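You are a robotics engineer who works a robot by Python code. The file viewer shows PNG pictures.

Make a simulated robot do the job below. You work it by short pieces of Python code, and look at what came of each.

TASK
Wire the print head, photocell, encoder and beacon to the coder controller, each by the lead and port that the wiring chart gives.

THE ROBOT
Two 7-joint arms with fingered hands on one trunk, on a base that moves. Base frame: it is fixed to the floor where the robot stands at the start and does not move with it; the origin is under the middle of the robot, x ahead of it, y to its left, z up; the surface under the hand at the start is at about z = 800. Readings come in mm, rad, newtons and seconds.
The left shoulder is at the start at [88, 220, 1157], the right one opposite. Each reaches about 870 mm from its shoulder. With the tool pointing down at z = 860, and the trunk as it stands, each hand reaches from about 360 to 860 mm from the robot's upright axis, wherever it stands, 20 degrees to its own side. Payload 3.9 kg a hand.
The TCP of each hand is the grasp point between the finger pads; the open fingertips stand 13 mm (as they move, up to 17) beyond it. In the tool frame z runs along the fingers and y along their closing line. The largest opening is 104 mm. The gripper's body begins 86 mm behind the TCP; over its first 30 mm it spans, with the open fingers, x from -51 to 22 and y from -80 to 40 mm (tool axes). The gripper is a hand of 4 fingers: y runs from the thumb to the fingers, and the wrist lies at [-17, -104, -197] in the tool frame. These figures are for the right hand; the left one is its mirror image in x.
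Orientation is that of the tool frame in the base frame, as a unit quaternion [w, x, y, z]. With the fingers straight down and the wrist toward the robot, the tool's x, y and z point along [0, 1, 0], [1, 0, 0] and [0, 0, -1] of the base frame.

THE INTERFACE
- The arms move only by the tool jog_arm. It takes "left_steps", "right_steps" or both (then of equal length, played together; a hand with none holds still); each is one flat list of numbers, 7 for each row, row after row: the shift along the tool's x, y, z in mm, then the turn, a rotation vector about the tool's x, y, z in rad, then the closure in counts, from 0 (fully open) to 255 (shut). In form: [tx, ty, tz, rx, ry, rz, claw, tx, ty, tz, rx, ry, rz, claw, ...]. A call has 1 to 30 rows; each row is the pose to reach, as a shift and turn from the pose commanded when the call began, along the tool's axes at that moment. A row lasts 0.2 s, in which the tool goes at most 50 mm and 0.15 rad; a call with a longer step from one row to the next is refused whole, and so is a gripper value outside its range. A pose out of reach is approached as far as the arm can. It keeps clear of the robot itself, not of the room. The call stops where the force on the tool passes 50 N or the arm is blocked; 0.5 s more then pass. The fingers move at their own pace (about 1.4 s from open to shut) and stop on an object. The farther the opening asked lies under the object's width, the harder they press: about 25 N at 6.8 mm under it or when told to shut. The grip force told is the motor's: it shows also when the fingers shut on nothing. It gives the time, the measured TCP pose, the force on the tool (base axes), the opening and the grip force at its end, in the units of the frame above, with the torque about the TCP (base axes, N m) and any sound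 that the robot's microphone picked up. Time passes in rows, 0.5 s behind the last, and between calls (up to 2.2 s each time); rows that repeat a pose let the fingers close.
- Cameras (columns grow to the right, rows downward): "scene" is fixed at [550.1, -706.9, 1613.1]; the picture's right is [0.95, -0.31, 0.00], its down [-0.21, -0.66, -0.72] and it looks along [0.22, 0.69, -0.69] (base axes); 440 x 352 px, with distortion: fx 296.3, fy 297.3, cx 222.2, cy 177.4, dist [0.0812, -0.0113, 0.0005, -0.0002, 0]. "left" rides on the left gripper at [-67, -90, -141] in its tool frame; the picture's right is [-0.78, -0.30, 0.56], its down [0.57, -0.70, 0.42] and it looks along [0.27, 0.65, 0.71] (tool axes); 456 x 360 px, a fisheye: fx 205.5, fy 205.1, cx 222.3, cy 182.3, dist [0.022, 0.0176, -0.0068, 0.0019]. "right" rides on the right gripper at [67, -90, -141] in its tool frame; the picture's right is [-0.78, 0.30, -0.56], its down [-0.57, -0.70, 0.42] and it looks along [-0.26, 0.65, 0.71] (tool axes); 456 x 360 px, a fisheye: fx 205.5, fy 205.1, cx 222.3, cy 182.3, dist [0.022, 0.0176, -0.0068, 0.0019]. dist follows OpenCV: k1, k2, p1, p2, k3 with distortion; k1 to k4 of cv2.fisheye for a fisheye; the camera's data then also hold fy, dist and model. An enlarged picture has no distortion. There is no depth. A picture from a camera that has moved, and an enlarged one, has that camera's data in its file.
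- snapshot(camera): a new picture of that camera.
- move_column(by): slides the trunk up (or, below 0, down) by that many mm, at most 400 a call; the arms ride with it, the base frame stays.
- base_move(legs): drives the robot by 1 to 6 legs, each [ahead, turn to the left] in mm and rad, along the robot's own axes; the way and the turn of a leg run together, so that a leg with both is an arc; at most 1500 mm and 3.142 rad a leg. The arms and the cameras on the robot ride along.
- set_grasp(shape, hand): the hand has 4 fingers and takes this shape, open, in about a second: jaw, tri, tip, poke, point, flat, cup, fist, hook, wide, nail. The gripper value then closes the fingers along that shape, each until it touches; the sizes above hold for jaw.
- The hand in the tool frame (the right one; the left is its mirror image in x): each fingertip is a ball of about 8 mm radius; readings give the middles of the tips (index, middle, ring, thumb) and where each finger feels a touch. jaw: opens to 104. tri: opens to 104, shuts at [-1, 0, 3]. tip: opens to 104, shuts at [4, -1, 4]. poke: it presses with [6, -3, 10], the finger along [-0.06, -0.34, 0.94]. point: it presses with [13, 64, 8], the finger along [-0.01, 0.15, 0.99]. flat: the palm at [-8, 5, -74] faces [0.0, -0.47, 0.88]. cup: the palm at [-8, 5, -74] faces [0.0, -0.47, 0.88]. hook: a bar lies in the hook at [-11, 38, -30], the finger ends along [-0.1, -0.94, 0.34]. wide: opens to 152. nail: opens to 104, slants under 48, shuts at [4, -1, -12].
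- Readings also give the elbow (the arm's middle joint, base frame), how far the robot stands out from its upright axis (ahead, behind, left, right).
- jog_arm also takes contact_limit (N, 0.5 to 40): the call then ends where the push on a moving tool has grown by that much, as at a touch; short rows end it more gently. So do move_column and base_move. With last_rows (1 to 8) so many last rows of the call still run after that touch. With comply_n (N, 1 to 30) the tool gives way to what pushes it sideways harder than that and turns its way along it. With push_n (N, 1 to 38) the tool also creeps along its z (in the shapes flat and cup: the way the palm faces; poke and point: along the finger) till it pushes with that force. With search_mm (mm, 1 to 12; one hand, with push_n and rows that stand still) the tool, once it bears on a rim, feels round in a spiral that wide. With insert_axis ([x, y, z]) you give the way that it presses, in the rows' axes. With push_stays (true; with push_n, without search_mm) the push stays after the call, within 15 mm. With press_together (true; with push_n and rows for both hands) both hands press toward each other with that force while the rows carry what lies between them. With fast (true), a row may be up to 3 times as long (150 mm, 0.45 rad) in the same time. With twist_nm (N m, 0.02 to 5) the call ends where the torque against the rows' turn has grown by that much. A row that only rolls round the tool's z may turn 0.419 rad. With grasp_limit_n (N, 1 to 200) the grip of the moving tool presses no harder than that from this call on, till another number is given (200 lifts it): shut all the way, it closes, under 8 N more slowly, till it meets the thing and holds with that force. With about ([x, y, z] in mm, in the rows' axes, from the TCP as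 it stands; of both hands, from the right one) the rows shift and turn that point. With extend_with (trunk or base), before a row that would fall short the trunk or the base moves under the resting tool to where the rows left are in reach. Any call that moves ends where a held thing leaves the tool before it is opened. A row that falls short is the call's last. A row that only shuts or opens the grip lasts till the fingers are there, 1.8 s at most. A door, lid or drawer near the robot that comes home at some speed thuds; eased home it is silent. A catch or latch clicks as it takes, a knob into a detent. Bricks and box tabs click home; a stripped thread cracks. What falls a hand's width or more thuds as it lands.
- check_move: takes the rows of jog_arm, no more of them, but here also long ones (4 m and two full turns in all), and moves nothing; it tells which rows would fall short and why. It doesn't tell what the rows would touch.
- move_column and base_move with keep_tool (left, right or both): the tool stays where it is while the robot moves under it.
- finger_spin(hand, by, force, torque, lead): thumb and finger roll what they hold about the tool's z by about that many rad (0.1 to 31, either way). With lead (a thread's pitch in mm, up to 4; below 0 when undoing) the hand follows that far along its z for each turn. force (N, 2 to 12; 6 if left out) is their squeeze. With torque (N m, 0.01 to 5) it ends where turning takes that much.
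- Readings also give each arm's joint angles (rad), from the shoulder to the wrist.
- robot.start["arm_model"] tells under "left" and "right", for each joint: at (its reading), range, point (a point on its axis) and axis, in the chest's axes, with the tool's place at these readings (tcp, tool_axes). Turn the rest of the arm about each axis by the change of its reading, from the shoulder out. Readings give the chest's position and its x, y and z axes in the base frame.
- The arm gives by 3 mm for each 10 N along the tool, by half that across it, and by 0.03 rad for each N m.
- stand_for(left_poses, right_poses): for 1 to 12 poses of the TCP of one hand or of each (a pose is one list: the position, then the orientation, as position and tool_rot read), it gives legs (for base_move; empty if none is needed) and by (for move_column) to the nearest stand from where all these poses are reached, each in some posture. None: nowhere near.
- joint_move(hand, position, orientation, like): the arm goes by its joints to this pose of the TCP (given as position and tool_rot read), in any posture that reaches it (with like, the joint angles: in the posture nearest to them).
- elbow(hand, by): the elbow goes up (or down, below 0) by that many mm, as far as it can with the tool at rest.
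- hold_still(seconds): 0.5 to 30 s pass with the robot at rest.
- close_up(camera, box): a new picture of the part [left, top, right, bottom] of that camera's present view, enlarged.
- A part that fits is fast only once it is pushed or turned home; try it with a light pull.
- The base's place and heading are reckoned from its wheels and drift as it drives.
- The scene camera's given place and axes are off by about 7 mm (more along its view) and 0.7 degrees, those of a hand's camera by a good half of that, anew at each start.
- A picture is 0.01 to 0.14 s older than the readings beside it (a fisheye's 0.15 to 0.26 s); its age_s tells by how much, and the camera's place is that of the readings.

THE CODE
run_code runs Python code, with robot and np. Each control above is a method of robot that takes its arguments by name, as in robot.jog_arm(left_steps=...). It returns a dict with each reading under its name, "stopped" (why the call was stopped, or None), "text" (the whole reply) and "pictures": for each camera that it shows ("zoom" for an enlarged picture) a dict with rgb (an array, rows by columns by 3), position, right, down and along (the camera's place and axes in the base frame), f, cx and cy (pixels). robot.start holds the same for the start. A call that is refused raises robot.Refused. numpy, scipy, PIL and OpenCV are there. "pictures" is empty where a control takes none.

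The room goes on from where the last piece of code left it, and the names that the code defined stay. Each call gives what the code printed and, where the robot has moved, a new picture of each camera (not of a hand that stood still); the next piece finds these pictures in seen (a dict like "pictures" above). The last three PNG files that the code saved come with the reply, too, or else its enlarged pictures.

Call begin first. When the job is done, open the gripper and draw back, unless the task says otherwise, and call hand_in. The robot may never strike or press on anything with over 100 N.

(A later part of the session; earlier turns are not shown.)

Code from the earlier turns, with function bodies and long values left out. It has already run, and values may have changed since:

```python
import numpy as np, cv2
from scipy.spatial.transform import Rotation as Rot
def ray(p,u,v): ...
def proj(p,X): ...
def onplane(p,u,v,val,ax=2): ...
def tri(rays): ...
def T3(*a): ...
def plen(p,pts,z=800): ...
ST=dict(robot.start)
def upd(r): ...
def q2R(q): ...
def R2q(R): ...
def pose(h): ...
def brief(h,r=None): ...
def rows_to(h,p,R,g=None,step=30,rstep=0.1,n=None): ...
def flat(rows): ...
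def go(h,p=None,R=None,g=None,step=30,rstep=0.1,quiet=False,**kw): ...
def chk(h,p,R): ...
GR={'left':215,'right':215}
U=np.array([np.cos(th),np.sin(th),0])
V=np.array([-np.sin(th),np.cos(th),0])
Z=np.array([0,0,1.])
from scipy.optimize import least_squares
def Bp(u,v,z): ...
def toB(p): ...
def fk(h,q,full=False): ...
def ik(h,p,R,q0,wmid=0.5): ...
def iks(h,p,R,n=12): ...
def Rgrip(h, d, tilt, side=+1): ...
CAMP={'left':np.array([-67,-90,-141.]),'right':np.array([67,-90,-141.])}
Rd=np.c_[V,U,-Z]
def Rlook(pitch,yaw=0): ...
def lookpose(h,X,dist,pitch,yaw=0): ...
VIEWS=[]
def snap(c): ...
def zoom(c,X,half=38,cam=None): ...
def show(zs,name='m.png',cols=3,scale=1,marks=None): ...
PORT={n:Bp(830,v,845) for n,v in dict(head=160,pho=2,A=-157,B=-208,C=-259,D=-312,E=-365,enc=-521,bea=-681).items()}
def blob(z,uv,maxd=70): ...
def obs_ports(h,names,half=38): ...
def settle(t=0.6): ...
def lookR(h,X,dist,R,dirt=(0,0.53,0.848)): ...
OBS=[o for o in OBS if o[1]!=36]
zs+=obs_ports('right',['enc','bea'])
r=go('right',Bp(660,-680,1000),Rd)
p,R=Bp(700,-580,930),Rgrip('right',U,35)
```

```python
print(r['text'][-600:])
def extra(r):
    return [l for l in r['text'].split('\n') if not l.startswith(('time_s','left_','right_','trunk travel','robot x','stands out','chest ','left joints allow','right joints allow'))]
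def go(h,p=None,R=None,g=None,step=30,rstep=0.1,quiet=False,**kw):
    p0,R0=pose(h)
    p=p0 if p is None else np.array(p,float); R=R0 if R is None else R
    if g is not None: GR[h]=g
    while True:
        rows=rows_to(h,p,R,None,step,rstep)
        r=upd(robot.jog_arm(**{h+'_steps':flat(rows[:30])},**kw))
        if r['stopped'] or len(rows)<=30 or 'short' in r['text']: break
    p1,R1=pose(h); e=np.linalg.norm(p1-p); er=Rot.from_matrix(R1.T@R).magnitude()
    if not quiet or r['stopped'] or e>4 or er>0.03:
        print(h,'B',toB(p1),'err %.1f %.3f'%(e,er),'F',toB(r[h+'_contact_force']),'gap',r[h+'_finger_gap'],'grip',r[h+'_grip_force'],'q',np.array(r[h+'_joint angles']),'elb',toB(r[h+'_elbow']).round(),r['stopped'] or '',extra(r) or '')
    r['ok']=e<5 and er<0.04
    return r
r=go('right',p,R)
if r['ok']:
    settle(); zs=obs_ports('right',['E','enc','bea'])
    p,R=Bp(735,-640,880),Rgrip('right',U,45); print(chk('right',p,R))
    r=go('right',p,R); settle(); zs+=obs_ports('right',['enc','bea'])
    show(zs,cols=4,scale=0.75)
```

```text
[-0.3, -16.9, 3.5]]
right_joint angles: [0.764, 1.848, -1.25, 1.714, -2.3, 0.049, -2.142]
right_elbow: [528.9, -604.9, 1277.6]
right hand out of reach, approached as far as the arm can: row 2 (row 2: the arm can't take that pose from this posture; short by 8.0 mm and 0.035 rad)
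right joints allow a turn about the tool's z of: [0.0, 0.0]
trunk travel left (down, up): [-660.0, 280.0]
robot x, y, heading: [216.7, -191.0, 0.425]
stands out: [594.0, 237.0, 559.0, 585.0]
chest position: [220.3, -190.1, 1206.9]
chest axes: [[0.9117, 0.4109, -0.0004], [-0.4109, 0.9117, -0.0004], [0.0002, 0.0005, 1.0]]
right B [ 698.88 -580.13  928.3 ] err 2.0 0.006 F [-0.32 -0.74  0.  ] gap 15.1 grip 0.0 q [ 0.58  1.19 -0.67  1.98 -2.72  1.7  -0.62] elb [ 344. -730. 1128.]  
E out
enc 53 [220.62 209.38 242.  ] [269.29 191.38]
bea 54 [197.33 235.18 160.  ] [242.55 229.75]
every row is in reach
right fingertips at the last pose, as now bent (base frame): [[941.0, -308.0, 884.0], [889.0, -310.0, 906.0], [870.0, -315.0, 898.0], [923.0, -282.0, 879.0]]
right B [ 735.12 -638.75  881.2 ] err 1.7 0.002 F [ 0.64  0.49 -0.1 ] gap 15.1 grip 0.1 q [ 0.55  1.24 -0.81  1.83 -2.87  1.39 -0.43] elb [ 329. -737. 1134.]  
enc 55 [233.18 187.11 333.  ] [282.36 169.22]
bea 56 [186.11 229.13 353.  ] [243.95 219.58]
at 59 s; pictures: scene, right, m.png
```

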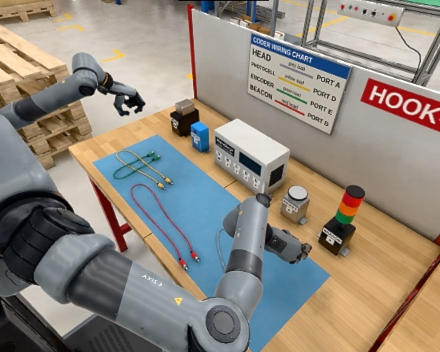

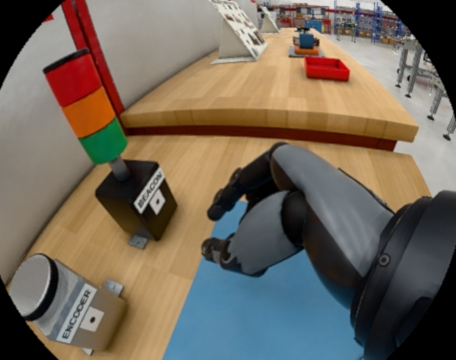

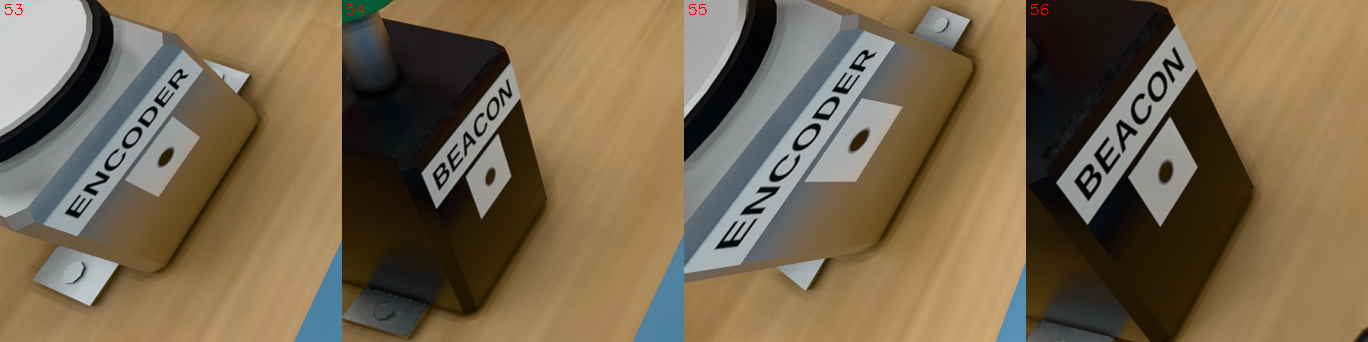

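```python
p,R=Bp(690,-400,920),Rgrip('right',U,35); print(chk('right',p,R))
r=go('right',p,R); settle(); zs=obs_ports('right',['C','D','E','enc'])
show(zs,cols=4,scale=0.75)
CAL={'left':np.zeros(6),'right':np.zeros(6)}
def corr(z,cal=None,tool=None):
    h=z.get('cam')
    if h not in('left','right'): return z
    c=CAL[h] if cal is None else cal
    p,R=z['tool']
    dR=R@Rot.from_rotvec(c[3:]).as_matrix()@R.T
    y=dict(z); y['position']=np.array(z['position'])+R@c[:3]
    for k in['right','down','along']: y[k]=dR@np.array(z[k])
    return y
def bundle(verbose=True):
    names=list(PORT)
    def f(x,prior=True):
        cal={'left':x[:6]*[1,1,1,.001,.001,.001],'right':x[6:12]*[1,1,1,.001,.001,.001]}; P=x[12:].reshape(-1,3); res=[]
        for n,i,u,v in OBS:
            z=VIEWS[i]; y=corr(z,cal[z['cam']]); X=P[names.index(n)]
            o,d=ray(y,u,v); e=np.cross(X-o,d); e1=np.cross(d,Z); e1/=np.linalg.norm(e1); e2=np.cross(d,e1)
            res+=[(X-o)@e1/0.5,(X-o)@e2/0.5]
        if prior: res+=list(x[:12]/np.array([3,3,3,6,6,6]*2))
        return np.array(res)
    x0=np.r_[np.zeros(12),np.array([PORT[n] for n in names]).ravel()]
    s=least_squares(f,x0,loss='soft_l1'); x=s.x
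    CAL['left']=x[:6]*[1,1,1,.001,.001,.001];CAL['right']=x[6:12]*[1,1,1,.001,.001,.001]
    sd=np.sqrt(np.diag(np.linalg.inv(s.jac.T@s.jac)))
    print('cal',x[:12],'sd',sd[:12])
    for i,n in enumerate(names):
        PORT[n]=x[12+3*i:15+3*i]; print(n,toB(PORT[n]),sd[12+3*i:15+3*i])
    r=f(x,False).reshape(-1,2)*0.5
    if verbose:
        for o,e in zip(OBS,r): print(o[0],o[1],e,end='; ')
    print('rms',np.sqrt((r**2).mean()))
bundle()
```

```text
every row is in reach
right fingertips at the last pose, as now bent (base frame): [[806.0, -107.0, 922.0], [758.0, -107.0, 952.0], [738.0, -112.0, 948.0], [787.0, -81.0, 918.0]]
right B [ 689.06 -400.97  919.6 ] err 1.4 0.005 F [-0.17  0.62  0.3 ] gap 15.1 grip 0.1 q [ 1.38  0.82 -1.51  1.78 -2.34  1.8  -0.08] elb [ 484. -603. 1207.]  
C 57 None [310.62 105.95]
D 58 [243.71 199.31 235.  ] [278.5  184.69]
E 59 [226.51 213.29 255.  ] [265.56 198.71]
enc 60 [211.25 240.65 165.  ] [245.14 235.84]
cal [-3.6  -3.61 -4.08 -2.8   2.62 -0.33  0.68  3.93 -1.29 -8.02 -1.07 -3.1 ] sd [1.1  0.98 1.66 3.68 2.83 2.14 1.25 1.81 1.6  6.68 4.02 2.39]
head [832.51 160.45 848.21] [1.08 1.05 1.71]
pho [832.56   0.4  849.67] [0.67 0.53 1.25]
A [ 834.03 -155.31  850.05] [0.61 0.55 1.02]
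B [ 834.82 -207.23  849.8 ] [0.7  0.53 1.01]
C [ 835.33 -259.31  849.85] [1.11 0.67 1.37]
D [ 835.26 -311.39  849.92] [1.19 0.6  1.41]
E [ 834.81 -363.34  850.43] [1.49 0.56 1.56]
enc [ 835.86 -518.54  851.71] [0.9  0.74 1.19]
bea [ 838.03 -678.38  851.59] [1.12 0.44 1.32]
head 19 [0.29 0.6 ]; pho 20 [ 0.07 -0.12]; A 21 [-0.57 -0.27]; pho 22 [0.67 0.18]; A 23 [ 0.25 -0.34]; B 24 [-0.11 -0.4 ]; pho 29 [-0.04 -0.17]; head 30 [-0.05 -1.12]; pho 31 [-1.42 -1.07]; pho 32 [-0.35  0.94]; A 33 [-0.24  0.39]; B 34 [0.04 0.22]; C 35 [0.11 0.06]; A 37 [-0.23  0.09]; B 38 [-0.18  0.11]; C 39 [-0.16  0.08]; D 40 [-0.03  0.18]; E 41 [0.31 0.21]; D 36 [0.35 0.2 ]; A 43 [0.18 0.22]; B 44 [0.09 0.05]; C 45 [ 0.09 -0.13]; D 46 [-0.15 -0.01]; E 47 [-0.28 -0.02]; enc 50 [ 0.84 -0.73]; enc 51 [-0.21  0.25]; bea 52 [ 0.13 -0.12]; enc 53 [0.55 0.23]; bea 54 [ 0.15 -0.02]; enc 55 [-1.76  0.4 ]; bea 56 [-0.23  0.17]; D 58 [-0.02 -0.79]; E 59 [-0.   -0.27]; enc 60 [-0.68 -0.26]; rms 0.4611460770663646
at 62 s; pictures: scene, right, m.png
```

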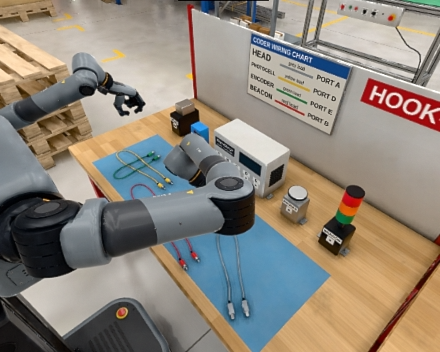

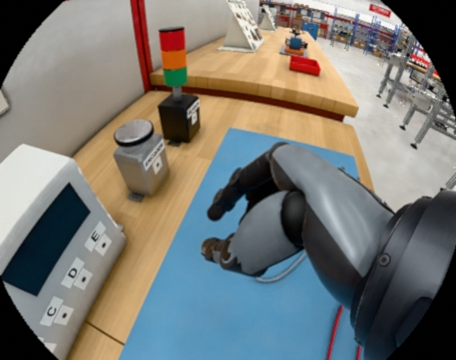

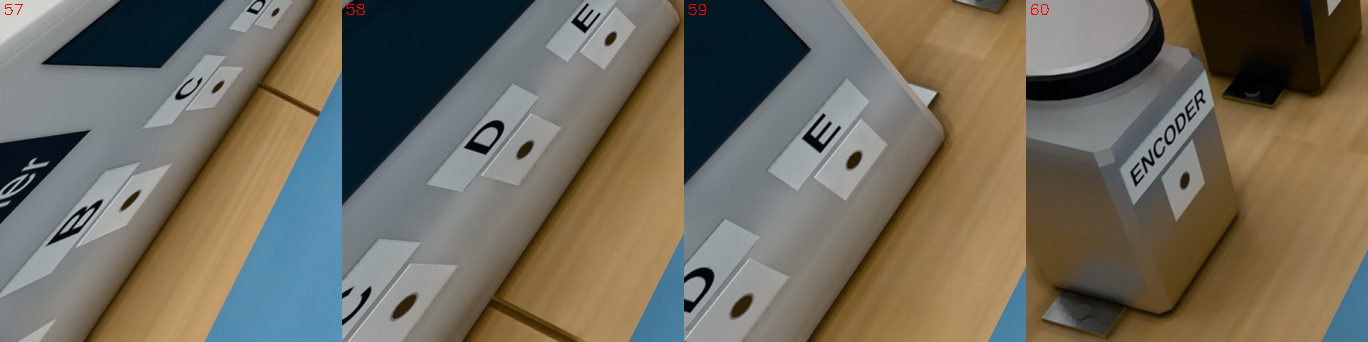

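```python
N=U+0.0065*V; N/=np.linalg.norm(N)
X=Bp(640,-400,1000)
print(chk('right',X,Rlook(0,20)))
r=go('right',X,Rlook(0,20),g=219)
p,R=lookpose('left',X+Bp(0,0,30),380,50,-70); print(toB(p),chk('left',p,R))
```

```text
every row is in reach
right fingertips at the last pose, as now bent (base frame): [[752.0, -99.0, 997.0], [751.0, -126.0, 1047.0], [762.0, -142.0, 1055.0], [734.0, -127.0, 998.0]]
right B [ 639.56 -399.45 1000.9 ] err 1.1 0.005 F [-0.25  0.43  0.  ] gap 14.4 grip 0.0 q [ 1.74  1.46 -1.78  2.07 -1.81  0.74 -2.35] elb [ 364. -712. 1323.]  
[ 630.98 -179.33 1061.16] every row is in reach
left fingertips at the last pose, as now bent (base frame): [[645.0, 77.0, 1080.0], [634.0, 119.0, 1088.0], [642.0, 137.0, 1091.0], [637.0, 99.0, 1057.0]]
at 67 s; pictures: scene, right
```

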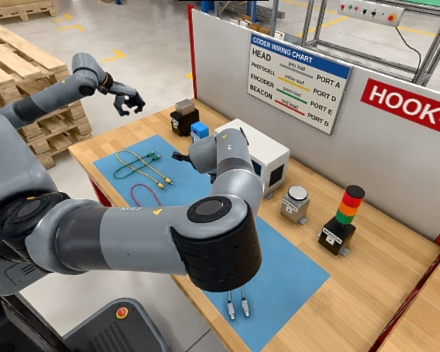

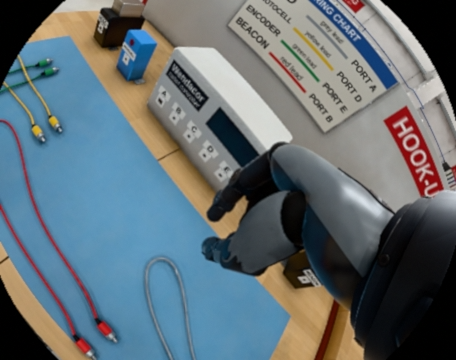

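```python
r=go('left',p,R); settle()
def rectify(z,X,ex,ey,half=60,ppm=4):
    # image of the plane through X spanned by ex (right), ey (up)
    y=corr(z); n=int(2*half*ppm); s=(np.arange(n)-n/2)/ppm
    P=X+s[None,:,None]*ex-s[:,None,None]*ey
    d=P-y['position']; c=d@y['along']
    mu=y['cx']+y['f']*(d@y['right'])/c; mv=y['cy']+y['f']*(d@y['down'])/c
    im=cv2.remap(np.ascontiguousarray(z['rgb']),mu.astype(np.float32),mv.astype(np.float32),cv2.INTER_CUBIC)
    return im
def grid(im,half,ppm,step=10):
    im=im.copy(); n=im.shape[0]; ov=im.copy()
    for k in range(-int(half//step)*step,int(half)+1,step):
        a=int(round(n/2+k*ppm)); col=(255,0,255) if k==0 else (255,255,0)
        cv2.line(ov,(a,0),(a,n),col,1); cv2.line(ov,(0,a),(n,a),col,1)
    return cv2.addWeighted(ov,0.35,im,0.65,0)
pr,Rr_=pose('right'); C=pr+Rr_@np.array([0,0,-30])
ims=[]
for sh,g in [('tip',219),('tip',185),('tri',219),('nail',222)]:
    upd(robot.set_grasp(shape=sh,hand='right')); r=go('right',g=g,quiet=True); settle(1.0); print(sh,g,ST['right_finger_gap'],ST['right_fingertips'])
    z=zoom('left',C,55); ims.append({'rgb':grid(rectify(z,C,-Rr_[:,1],-Rr_[:,2],70,4),70,4),'id':sh+str(g)})
show(ims,cols=2)
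```

```text
left B [ 631.55 -181.03 1062.4 ] err 2.2 0.005 F [-0.53 -0.21 -0.7 ] gap 16.1 grip 0.1 q [ 0.14  0.6  -0.03  2.19  1.75 -0.97 -0.76] elb [261. 122. 976.]  
tip 219 13.1 [[8.1, 14.3, 3.9], [-10.8, -2.7, -46.3], [-29.9, -7.9, -54.3], [0.0, -16.0, 2.3]]
tip 185 28.2 [[9.0, 21.1, 4.2], [-10.8, -2.7, -46.3], [-29.9, -7.9, -54.3], [-0.2, -23.2, 2.7]]
tri 219 15.6 [[7.9, 14.6, 4.6], [-11.1, 14.9, 4.5], [-29.9, -7.9, -54.3], [0.6, -16.1, 3.3]]
nail 222 13.2 [[7.9, 13.2, -12.0], [-10.4, -4.1, -45.0], [-29.9, -7.9, -54.3], [0.8, -16.3, -14.0]]
at 88 s; pictures: scene, left, m.png
```

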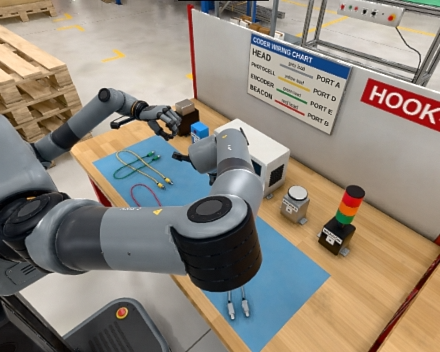

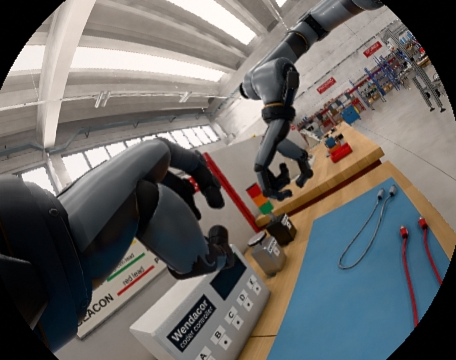

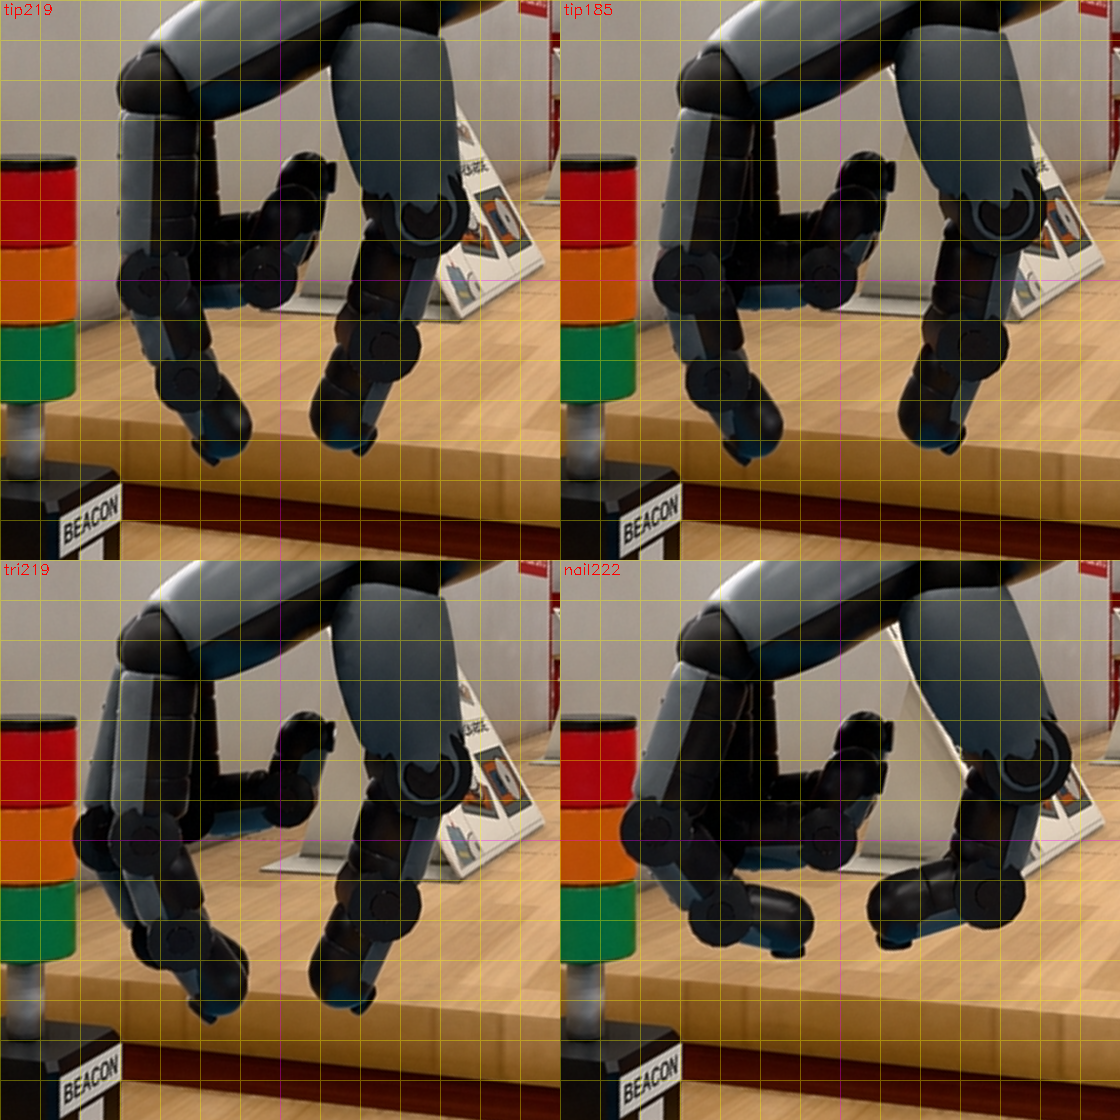

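```python
upd(robot.set_grasp(shape='tip',hand='right')); r=go('right',Bp(620,-560,1020),Rd,g=185)
upd(robot.set_grasp(shape='tip',hand='left')); r=go('left',Bp(620,-50,1040),Rlook(10,0),g=219); settle(1); print(ST['left_fingertips'],ST['left_finger_gap'])
def gframe(h,tilt):
    m=np.array([1,1,1.]) if h=='right' else np.array([-1,1,1.])
    yg=np.array([8.1,30.6,1.5]); yg/=np.linalg.norm(yg)
    xg=np.array([1,0,0.])-yg*yg[0]; xg/=np.linalg.norm(xg); zg=np.cross(xg,yg); a=np.radians(tilt)
    d=(np.cos(a)*xg+np.sin(a)*zg)*m; dn=(-np.sin(a)*xg+np.cos(a)*zg)*m
    return np.array([4.05,-0.85,3.2])*m,d,dn
def Rg(h,d,tilt=22,roll=0):
    c,dt,dn=gframe(h,tilt); d=np.array(d,float)/np.linalg.norm(d)
    down=-Z+d*(Z@d); down/=np.linalg.norm(down)
    down=Rot.from_rotvec(d*np.radians(roll)).apply(down)
    return np.c_[d,down,np.cross(d,down)]@np.c_[dt,dn,np.cross(dt,dn)].T
def tcp_for(h,X,R): return X-R@gframe(h,0)[0]
R=Rg('left',U); p=tcp_for('left',Bp(650,70,900),R); print(chk('left',p,R))
```

```text
right B [ 620.88 -559.54 1019.2 ] err 1.3 0.011 F [-0.43  0.51 -1.1 ] gap 25.5 grip 0.1 q [ 1.67  1.93 -1.78  2.13 -1.76  0.79 -2.46] elb [ 241. -756. 1312.]  
left B [ 620.45  -48.55 1039.8 ] err 1.5 0.007 F [-0.26 -0.11 -0.7 ] gap 14.8 grip 0.1 q [ 0.2   0.35 -0.21  2.45  0.13 -1.76  0.43] elb [282.  51. 945.]  
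[[-7.7, 14.2, 4.2], [10.4, -3.7, -46.1], [29.2, -7.2, -54.3], [0.1, -16.0, 2.8]] 14.8
every row is in reach
left fingertips at the last pose, as now bent (base frame): [[563.0, 334.0, 900.0], [544.0, 300.0, 940.0], [531.0, 285.0, 941.0], [576.0, 306.0, 899.0]]
at 96 s; pictures: scene, right, left
```

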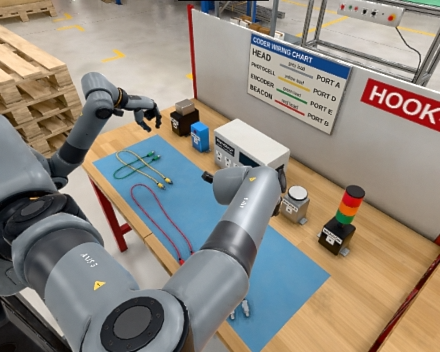

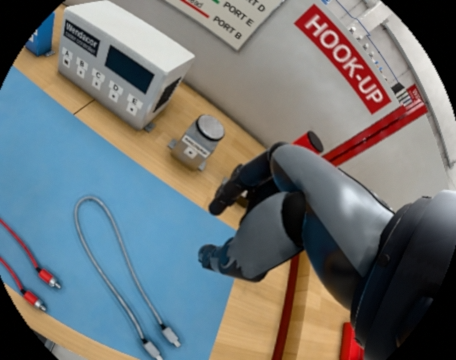

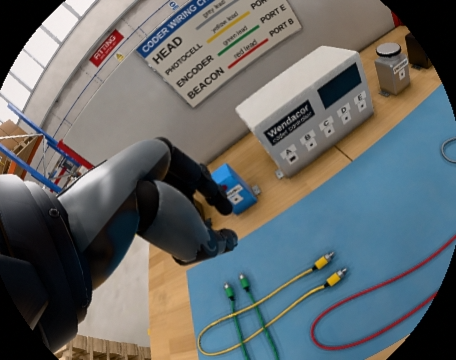

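```python
r=go('left',p,R,g=185)
r=upd(robot.elbow(hand='left',by=80)); print(toB(r['left_elbow']),r['left_joint angles'])
settle(1)
def topview(h,X,half=40,ppm=8,box=None,cam=None,g=True):
    cam=cam or snap(h)
    dist=np.linalg.norm(X-cam['position']); hb=box or max(38 if h!='scene' else 37,half*1.25*cam['f']/dist)
    z=zoom(h,X,hb,cam); im=rectify(z,X,-V,U,half,ppm)
    if g: im=grid(im,half,ppm)
    b=toB(X)
    return {'rgb':im,'id':'%s%d c=(%.0f,%.0f,%.0f)'%(h[0],z['id'],*b),'z':z,'X':X,'half':half,'ppm':ppm}
def tv(t,x,y): return t['X']+(x/t['ppm']-t['half'])*(-V)-(y/t['ppm']-t['half'])*U
t=topview('left',Bp(660,70,807),50,7); show([t,t['z']])
```

```text
left B [645.04  68.75 901.1 ] err 1.0 0.002 F [ 0.09 -0.04 -0.3 ] gap 28.0 grip 0.0 q [ 0.19  0.04 -0.14  1.84 -0.65 -1.9   1.88] elb [278. -32. 928.]  
[279.95  25.91 935.1 ] [0.201, 0.248, -0.267, 1.873, -0.436, -1.995, 2.04]
at 102 s; pictures: scene, left, m.png
```

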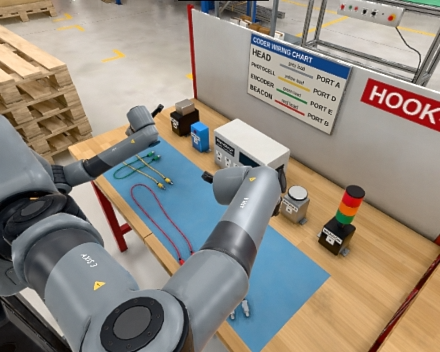

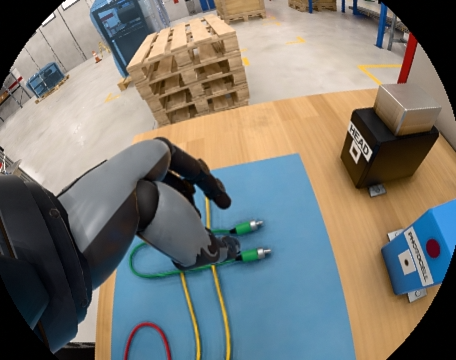

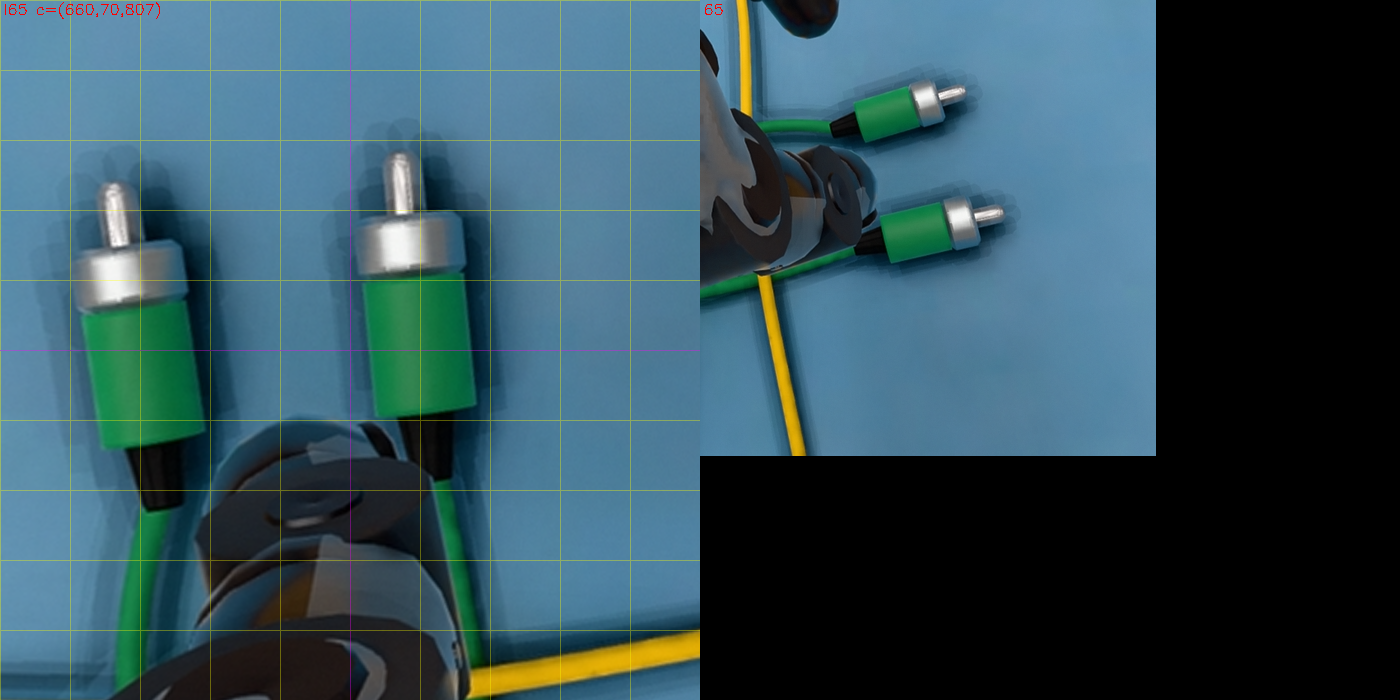

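```python
tip=tv(t,400,152); rear=tv(t,425,414); print(toB(tip),toB(rear))
X,e=tri([ray(corr(VIEWS[26]),214,49),ray(corr(VIEWS[65]),1003-700,212)]); print(toB(X),e)
X,e=tri([ray(corr(VIEWS[26]),765-456,178),ray(corr(VIEWS[65]),855-700,247)]); print(toB(X),e)
d=tip-rear; d/=np.linalg.norm(d); G=rear+9*d
R=Rg('left',d); 
G[2]=835; print(chk('left',tcp_for('left',G,R),R)); 
G[2]=810; print(chk('left',tcp_for('left',G,R),R))
```

```text
[688.29  62.86 807.  ] [650.86  59.29 807.  ]
[688.25  63.37 806.61] [0.56, 0.56]
[641.46  59.29 804.25] [0.63, 0.63]
every row is in reach
left fingertips at the last pose, as now bent (base frame): [[570.0, 335.0, 835.0], [559.0, 294.0, 876.0], [546.0, 277.0, 876.0], [594.0, 297.0, 835.0]]
every row is in reach
left fingertips at the last pose, as now bent (base frame): [[570.0, 335.0, 810.0], [559.0, 294.0, 851.0], [546.0, 277.0, 851.0], [594.0, 297.0, 810.0]]
at 102 s; pictures: scene
```

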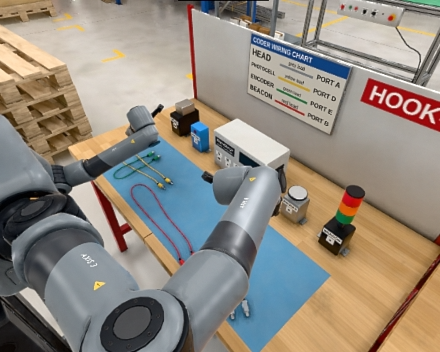

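```python
G[2]=830; r=go('left',tcp_for('left',G,R),R,g=195); settle(); r=go('left',tcp_for('left',G,R),R); settle()
def tips(h):
    p,R=pose(h); f=np.array(ST[h+'_fingertips']); return p+R@f[0],p+R@f[3]
print([toB(x) for x in tips('left')],toB(G))
z=zoom('left',G-15*Z,45); show([z],scale=1.5,marks=None)
```

```text
left B [654.81  59.56 832.4 ] err 1.0 0.008 F [ 0.07 -0.35  0.2 ] gap 22.9 grip 0.0 q [ 0.19  0.18 -0.29  1.67 -0.48 -1.88  2.21] elb [278.   1. 930.]  
left B [654.05  60.32 829.2 ] err 2.6 0.007 F [ 0.49  0.12 -0.2 ] gap 22.9 grip 0.0 q [ 0.19  0.19 -0.29  1.67 -0.46 -1.88  2.23] elb [275.   9. 930.]  
[array([656.15,  80.86, 827.39]), array([662.42,  40.49, 827.92])] [659.82  60.14 830.  ]
at 105 s; pictures: scene, left, m.png
```

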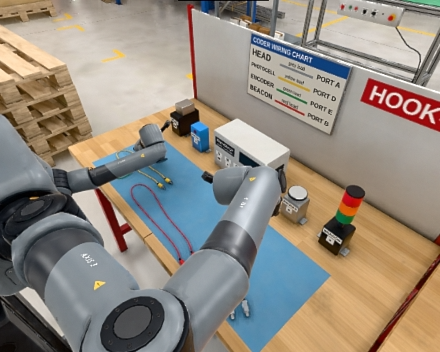

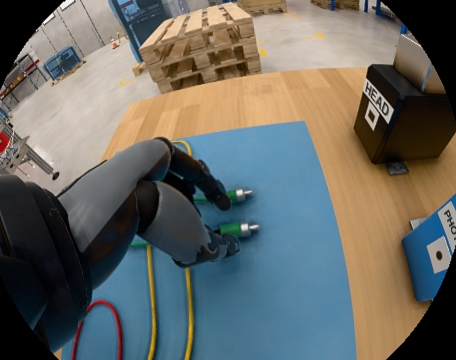

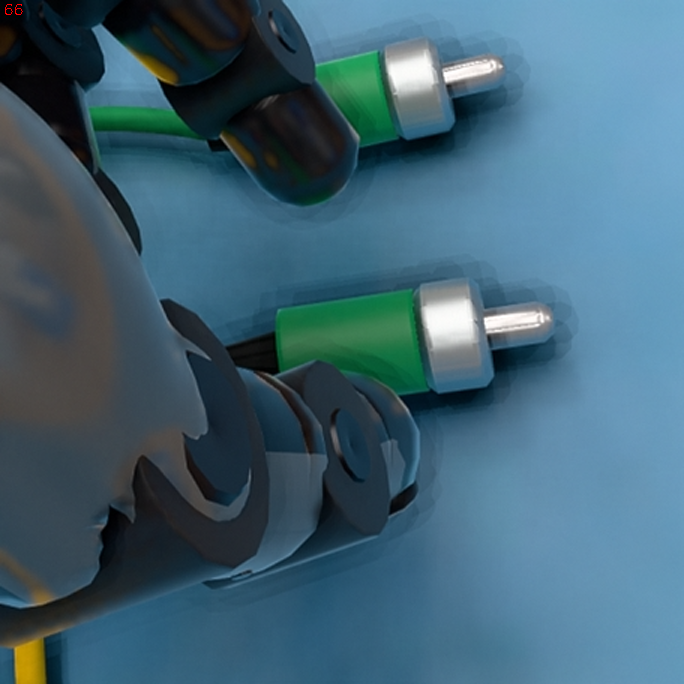

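```python
def rel(h,d,w=(0,0,0),n=None,g=None,step=10,hold=0,**kw):
    # shift d and turn w in base axes, from the commanded pose
    p0,R0=pose(h); d=np.array(d,float); w=np.array(w,float)
    if g is not None: GR[h]=g
    n=n or max(1,int(np.ceil(np.linalg.norm(d)/step)),int(np.ceil(np.linalg.norm(w)/0.08)))
    rows=[list(R0.T@d*i/n)+list(R0.T@w*i/n)+[GR[h]] for i in range(1,n+1)]
    rows+=[rows[-1]]*hold
    r=upd(robot.jog_arm(**{h+'_steps':flat(rows)},**kw))
    print(h,'B',toB(pose(h)[0]),'F',toB(r[h+'_contact_force']),'gap',r[h+'_finger_gap'],'grip',r[h+'_grip_force'],r['stopped'] or '',extra(r) or '')
    return r
r=rel('left',-Z*12,step=6)
r=rel('left',-Z*14,step=1,contact_limit=3)
settle(); print(ST['left_mean force'],[toB(x) for x in tips('left')])
z=zoom('left',G-20*Z,45); show([z],scale=1.5,marks=None)
```

```text
left B [653.75  60.88 817.8 ] F [-0.05 -0.63  0.3 ] gap 22.9 grip 0.2  
left B [654.62  59.86 812.4 ] F [-0.17 -0.14  0.  ] gap 26.0 grip 0.1 stopped in row 8 (left hand): the force on the tool changed by as much as was asked; the commanded pose now lies on the row's line, as far along as the tool got ["stopped in row 8 (left hand): the force on the tool changed by as much as was asked; the commanded pose now lies on the row's line, as far along as the tool got"]
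[-0.06, -0.47, 0.42] [array([656.3 ,  80.47, 810.53]), array([662.37,  40.9 , 811.29])]
at 109 s; pictures: scene, left, m.png
```

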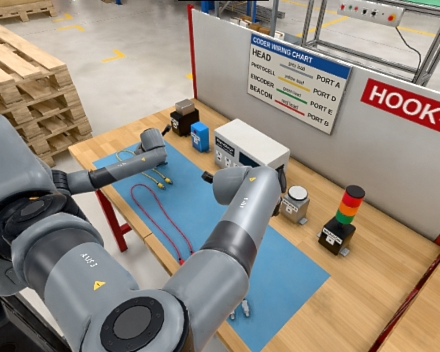

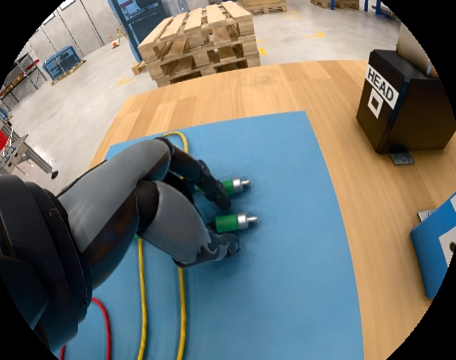

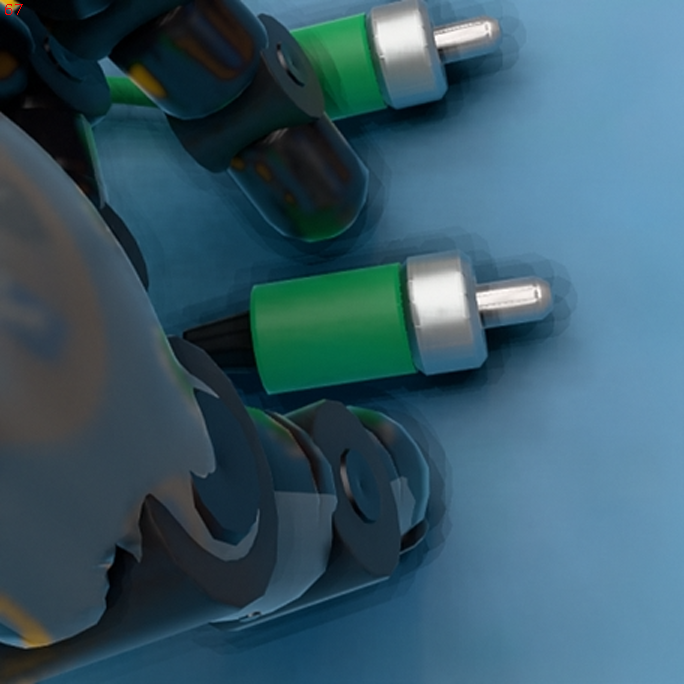

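```python
r=rel('left',-Z*1.0,n=1,hold=2); print(ST['left_mean force'])
r=rel('left',[0,0,0],n=1,g=255,hold=4,grasp_limit_n=8); print(ST['left_fingertips'],[toB(x) for x in tips('left')])
z1=zoom('left',G-20*Z,45)
r=rel('left',[0,0,0],n=1,g=255,hold=3,grasp_limit_n=16); print(ST['left_fingertips'],[toB(x) for x in tips('left')])
r=rel('left',Z*10,step=3,hold=2);print(ST['left_fingertips']); print(r['text'])
z2=zoom('left',G-10*Z,45); show([z1,z2],scale=1.5)
```

```text
left B [654.04  60.54 812.5 ] F [0.98 0.01 1.1 ] gap 26.5 grip 0.1  
[0.4, 0.47, 1.2]
left B [654.87  59.43 812.9 ] F [ 1.27 -1.09  2.8 ] gap 5.9 grip 8.2  
[[-7.5, 8.9, 3.9], [10.5, -3.0, -56.1], [30.0, -5.6, -63.2], [1.3, -13.2, 2.8]] [array([659.69,  70.62, 811.47]), array([659.31,  46.83, 810.59])]
left B [654.85  59.65 812.8 ] F [ 0.29 -0.34  3.1 ] gap 6.1 grip 16.2  
[[-7.3, 9.2, 4.5], [11.9, -2.8, -56.9], [30.0, -5.6, -63.2], [1.3, -13.2, 2.8]] [array([659.61,  71.1 , 810.73]), array([659.3 ,  47.05, 810.49])]
left B [653.61  59.53 821.4 ] F [0.8  0.09 0.5 ] gap 6.3 grip 7.1  
[[-7.8, 10.6, 3.7], [11.3, -2.1, -58.0], [30.0, -5.6, -63.2], [-1.7, -12.5, 2.9]]
time_s: 115.4
left_position: [577.3, 312.2, 821.4]
left_tool_rot: [0.181, -0.369, 0.911, 0.042]
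left_contact_force: [0.7, 0.4, 0.5]
left_mean force: [0.0, -0.03, 0.18]
left_wrist_torque: [0.0, 0.01, 0.01]
left_finger_gap: 6.3
left_grip_force: 7.1
left_shape: tip
left_fingertips: [[-7.8, 10.6, 3.7], [11.3, -2.1, -58.0], [30.0, -5.6, -63.2], [-1.7, -12.5, 2.9]]
left_touch: [[-4.6, 6.5, 6.5], -, -, [-1.5, -7.5, 5.0]]
left_joint angles: [0.18, 0.182, -0.293, 1.649, -0.464, -1.855, 2.234]
left_elbow: [251.2, 111.2, 933.6]
right_position: [791.0, -270.9, 1019.4]
right_tool_rot: [-0.001, 0.55, 0.835, 0.001]
right_contact_force: [-0.3, -0.1, -0.7]
right_mean force: [-0.02, -0.16, -0.51]
right_wrist_torque: [-0.01, 0.0, -0.02]
right_finger_gap: 26.4
right_grip_force: 0.1
right_shape: tip
right_fingertips: [[8.3, 21.2, 5.6], [-11.3, -4.0, -45.7], [-29.9, -7.9, -54.3], [-0.7, -22.2, 3.1]]
right_joint angles: [1.676, 1.929, -1.778, 2.136, -1.766, 0.796, -2.45]
right_elbow: [516.2, -602.1, 1311.9]
left joints allow a turn about the tool's z of: [6.283, -0.873]
trunk travel left (down, up): [-660.0, 280.0]
robot x, y, heading: [216.8, -191.0, 0.425]
stands out: [590.0, 237.0, 353.0, 570.0]
chest position: [219.7, -192.6, 1206.6]
chest axes: [[0.9116, 0.4111, -0.0001], [-0.4111, 0.9116, 0.0001], [0.0001, -0.0001, 1.0]]
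at 116 s; pictures: scene, left, m.png
```

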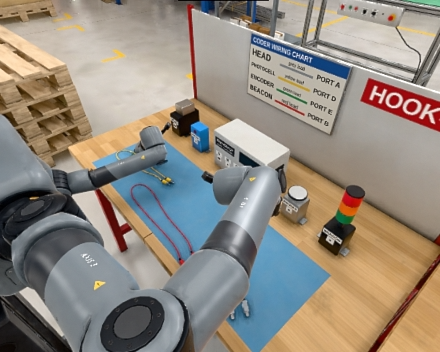

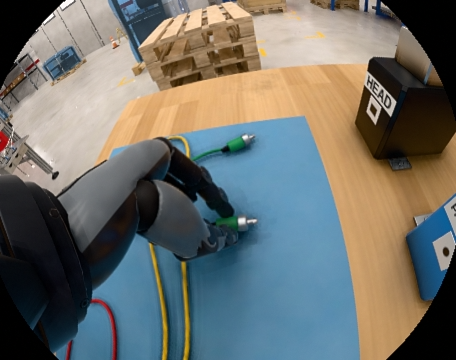

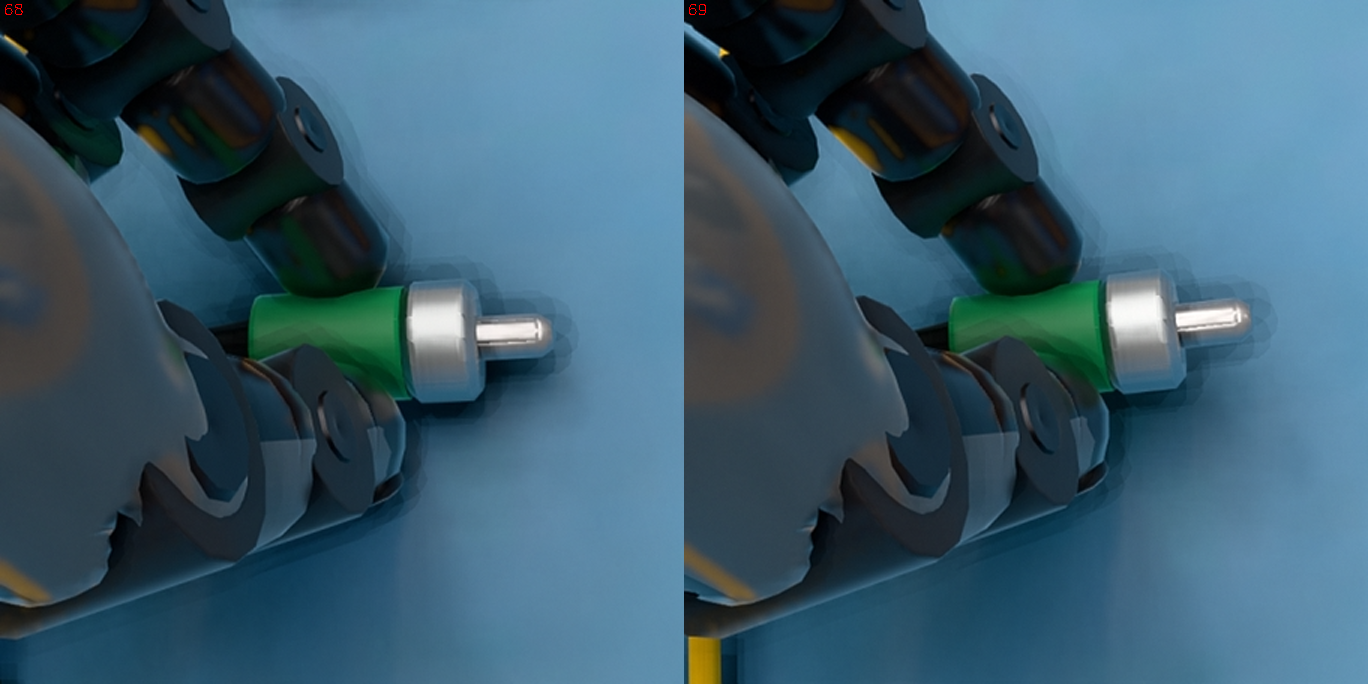

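```python
def dirB(deg): a=np.radians(deg); return np.cos(a)*U+np.sin(a)*V
def mv(h,X,R,**kw): return go(h,tcp_for(h,X,R),R,**kw)
r=mv('left',Bp(740,45,828),Rg('left',dirB(-10)),step=10); print(ST['left_fingertips'],ST.get('left_touch'))
r=mv('left',Bp(755,-60,828),Rg('left',dirB(-50)),step=10); print(ST['left_fingertips'],ST.get('left_touch'))
z=zoom('scene',Bp(620,30,800),60); show([z],scale=2)
```

```text
left B [735.67  46.66 830.9 ] err 2.0 0.003 F [-0.21 -0.24  0.5 ] gap 6.3 grip 7.2 q [ 0.35  0.23 -0.31  1.47 -0.37 -1.67  2.06] elb [322.  12. 950.]  
[[-7.8, 10.6, 3.7], [11.3, -2.1, -58.0], [30.0, -5.6, -63.2], [-0.5, -13.3, 3.7]] [[-5.1, 5.8, 5.7], None, None, [-1.9, -6.7, 5.2]]
left B [751.82 -57.31 829.3 ] err 1.0 0.005 F [ 0.76 -0.    0.  ] gap 5.2 grip 7.3 q [ 0.29  0.33 -0.48  1.64 -0.16 -1.37  1.66] elb [306.  36. 950.]  
[[-8.6, 8.8, 3.4], [11.3, -2.1, -58.0], [30.0, -5.6, -63.2], [-0.3, -14.4, 3.3]] [[-4.8, 4.1, 5.8], None, None, [-1.2, -8.2, 6.5]]
at 125 s; pictures: scene, left, m.png
```

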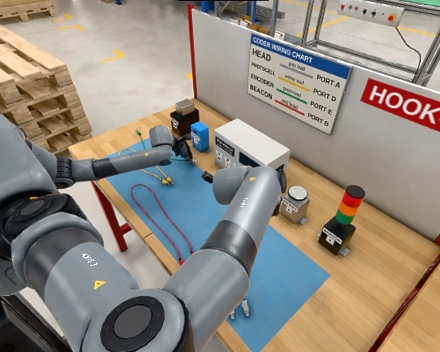

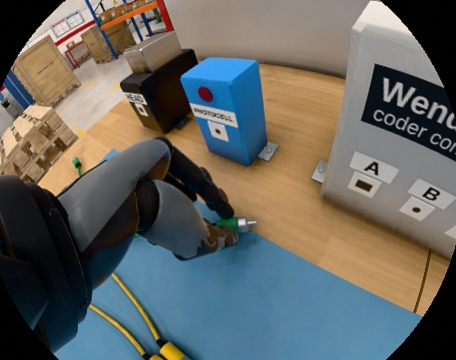

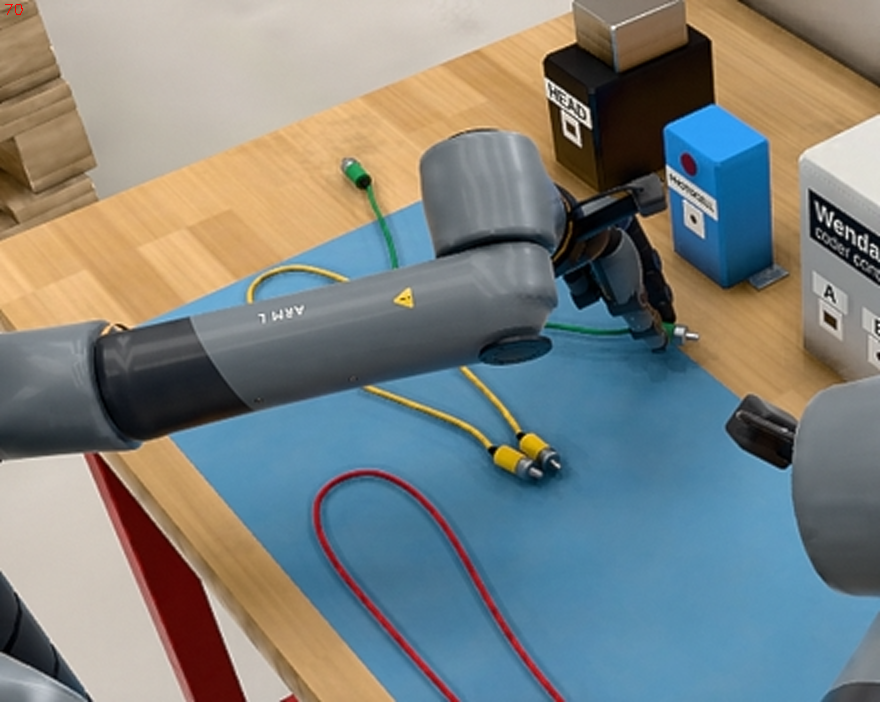

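```python
def held(h): 
    p,R=pose(h); return p+R@gframe(h,0)[0]
z1=zoom('left',held('left'),45)
r=mv('left',Bp(745,-200,828),Rg('left',dirB(-60)),step=10); print(ST['left_fingertips'],ST.get('left_touch'))
z2=zoom('left',held('left'),45)
z=zoom('scene',Bp(620,0,800),70); show([z1,z2,z],scale=1)
```

```text
left B [ 741.21 -197.57  829.2 ] err 2.0 0.003 F [0.43 0.25 0.  ] gap 5.4 grip 7.1 q [ 0.41  0.21 -0.71  1.57 -0.18 -1.41  1.72] elb [333.  -5. 951.]  
[[-8.6, 8.8, 3.4], [11.3, -2.1, -58.0], [30.0, -5.6, -63.2], [0.6, -13.2, 2.3]] [[-5.8, 4.3, 6.3], None, None, [-2.6, -7.1, 4.7]]
at 133 s; pictures: scene, left, m.png
```

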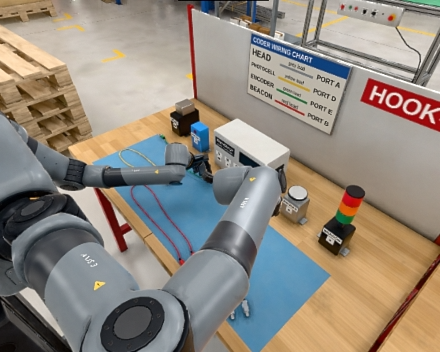

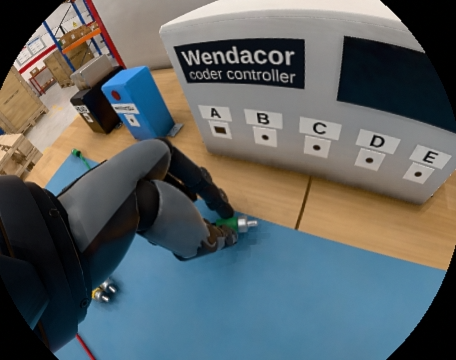

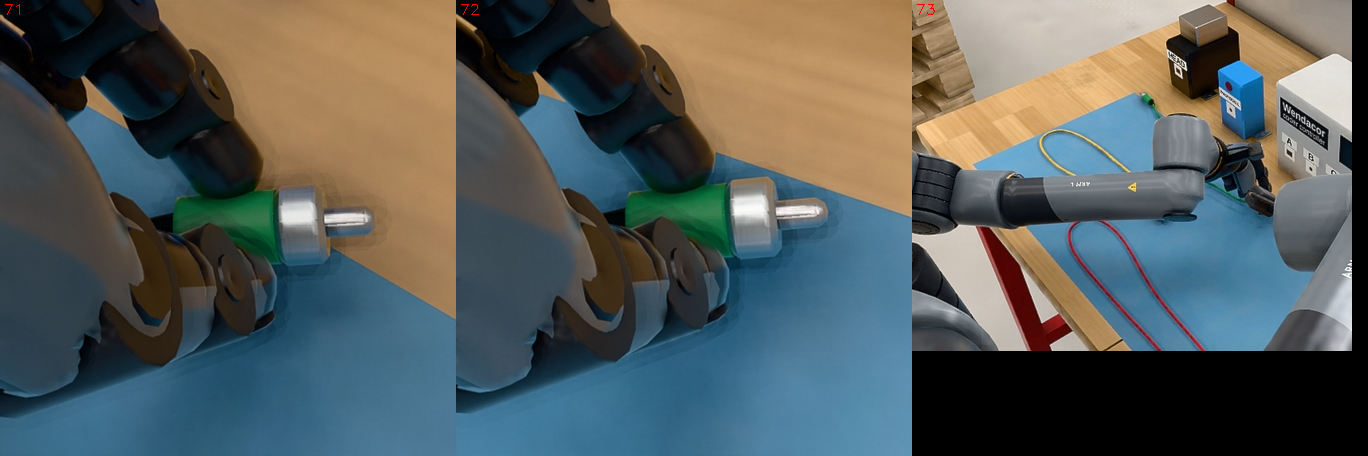

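```python
def ikc(h,p,R,q0=None):
    q,e,m=ik(h,p,R,np.array(q0 if q0 is not None else ST[h+'_joint angles'])); return 'q %s err %.1f margin %.2f elbow %s'%(q,e,m,toB(fk(h,q,True)[2][3]).round())
for roll in [-20,-35,-50]:
    R=Rg('left',N,25,roll); p=tcp_for('left',PORT['E']-20*N,R); print(roll,chk('left',p,R).split('\n')[0],ikc('left',p,R))
X=PORT['E']-15*N
for pitch,yaw in [(35,55),(45,60),(25,50)]:
    p,R=lookpose('right',X,330,pitch,yaw); print(toB(p),toB(p+R@CAMP['right']),chk('right',p,R).split('\n')[0],ikc('right',p,R))
```

```text
-20 left hand would fall short: row 4 (row 4: the arm would meet the robot's body; short by 27.0 mm and 0.157 rad; the last pose is in reach with the trunk moved by -150.0 mm; with extend_with the robot looks for a place from which the rows are in reach) q [ 1.5  -0.26 -1.81  0.36  1.56 -1.31  2.98] err 14.4 margin 0.02 elbow [ 443. -204. 1151.]
-35 every row is in reach q [ 1.19 -0.31 -0.42  0.42  0.25 -1.39  2.78] err 0.0 margin 0.09 elbow [ 437. -189. 1111.]
-50 every row is in reach q [ 0.95 -0.27 -0.26  0.78  0.2  -1.4   2.67] err 0.0 margin 0.13 elbow [ 422. -158. 1056.]
[ 789.13 -524.07  915.46] [ 645.57 -612.28  979.34] right hand would fall short: row 2, 3, 4 (row 2: joint 7 at its end (1 is at the shoulder); short by 39.0 mm and 0.209 rad; another posture of the arm reaches the last pose; with extend_with the robot looks for a place from which the rows are in reach) q [ 1.44  1.15 -2.07  1.08 -2.49 -0.88 -2.08] err 0.0 margin 0.37 elbow [ 431. -679. 1244.]
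[ 798.73 -533.95  888.57] [ 659.04 -641.91  924.63] right hand would fall short: row 2, 3, 4, 5 (row 2: joint 7 at its end (1 is at the shoulder); short by 31.0 mm and 0.175 rad; another posture of the arm reaches the last pose; with extend_with the robot looks for a place from which the rows are in reach) q [ 1.21  0.94 -1.97  0.64 -2.4  -1.24 -2.11] err 0.0 margin 0.46 elbow [ 451. -650. 1170.]
[ 783.96 -510.4   940.38] [ 641.9  -575.46 1030.13] right hand would fall short: row 2, 3, 4 (row 2: joint 7 at its end (1 is at the shoulder); short by 27.0 mm and 0.14 rad; another posture of the arm reaches the last pose; with extend_with the robot looks for a place from which the rows are in reach) q [ 1.71  1.19 -2.25  1.32 -2.57 -0.61 -1.92] err 0.0 margin 0.29 elbow [ 424. -673. 1302.]
at 133 s; pictures: scene
```

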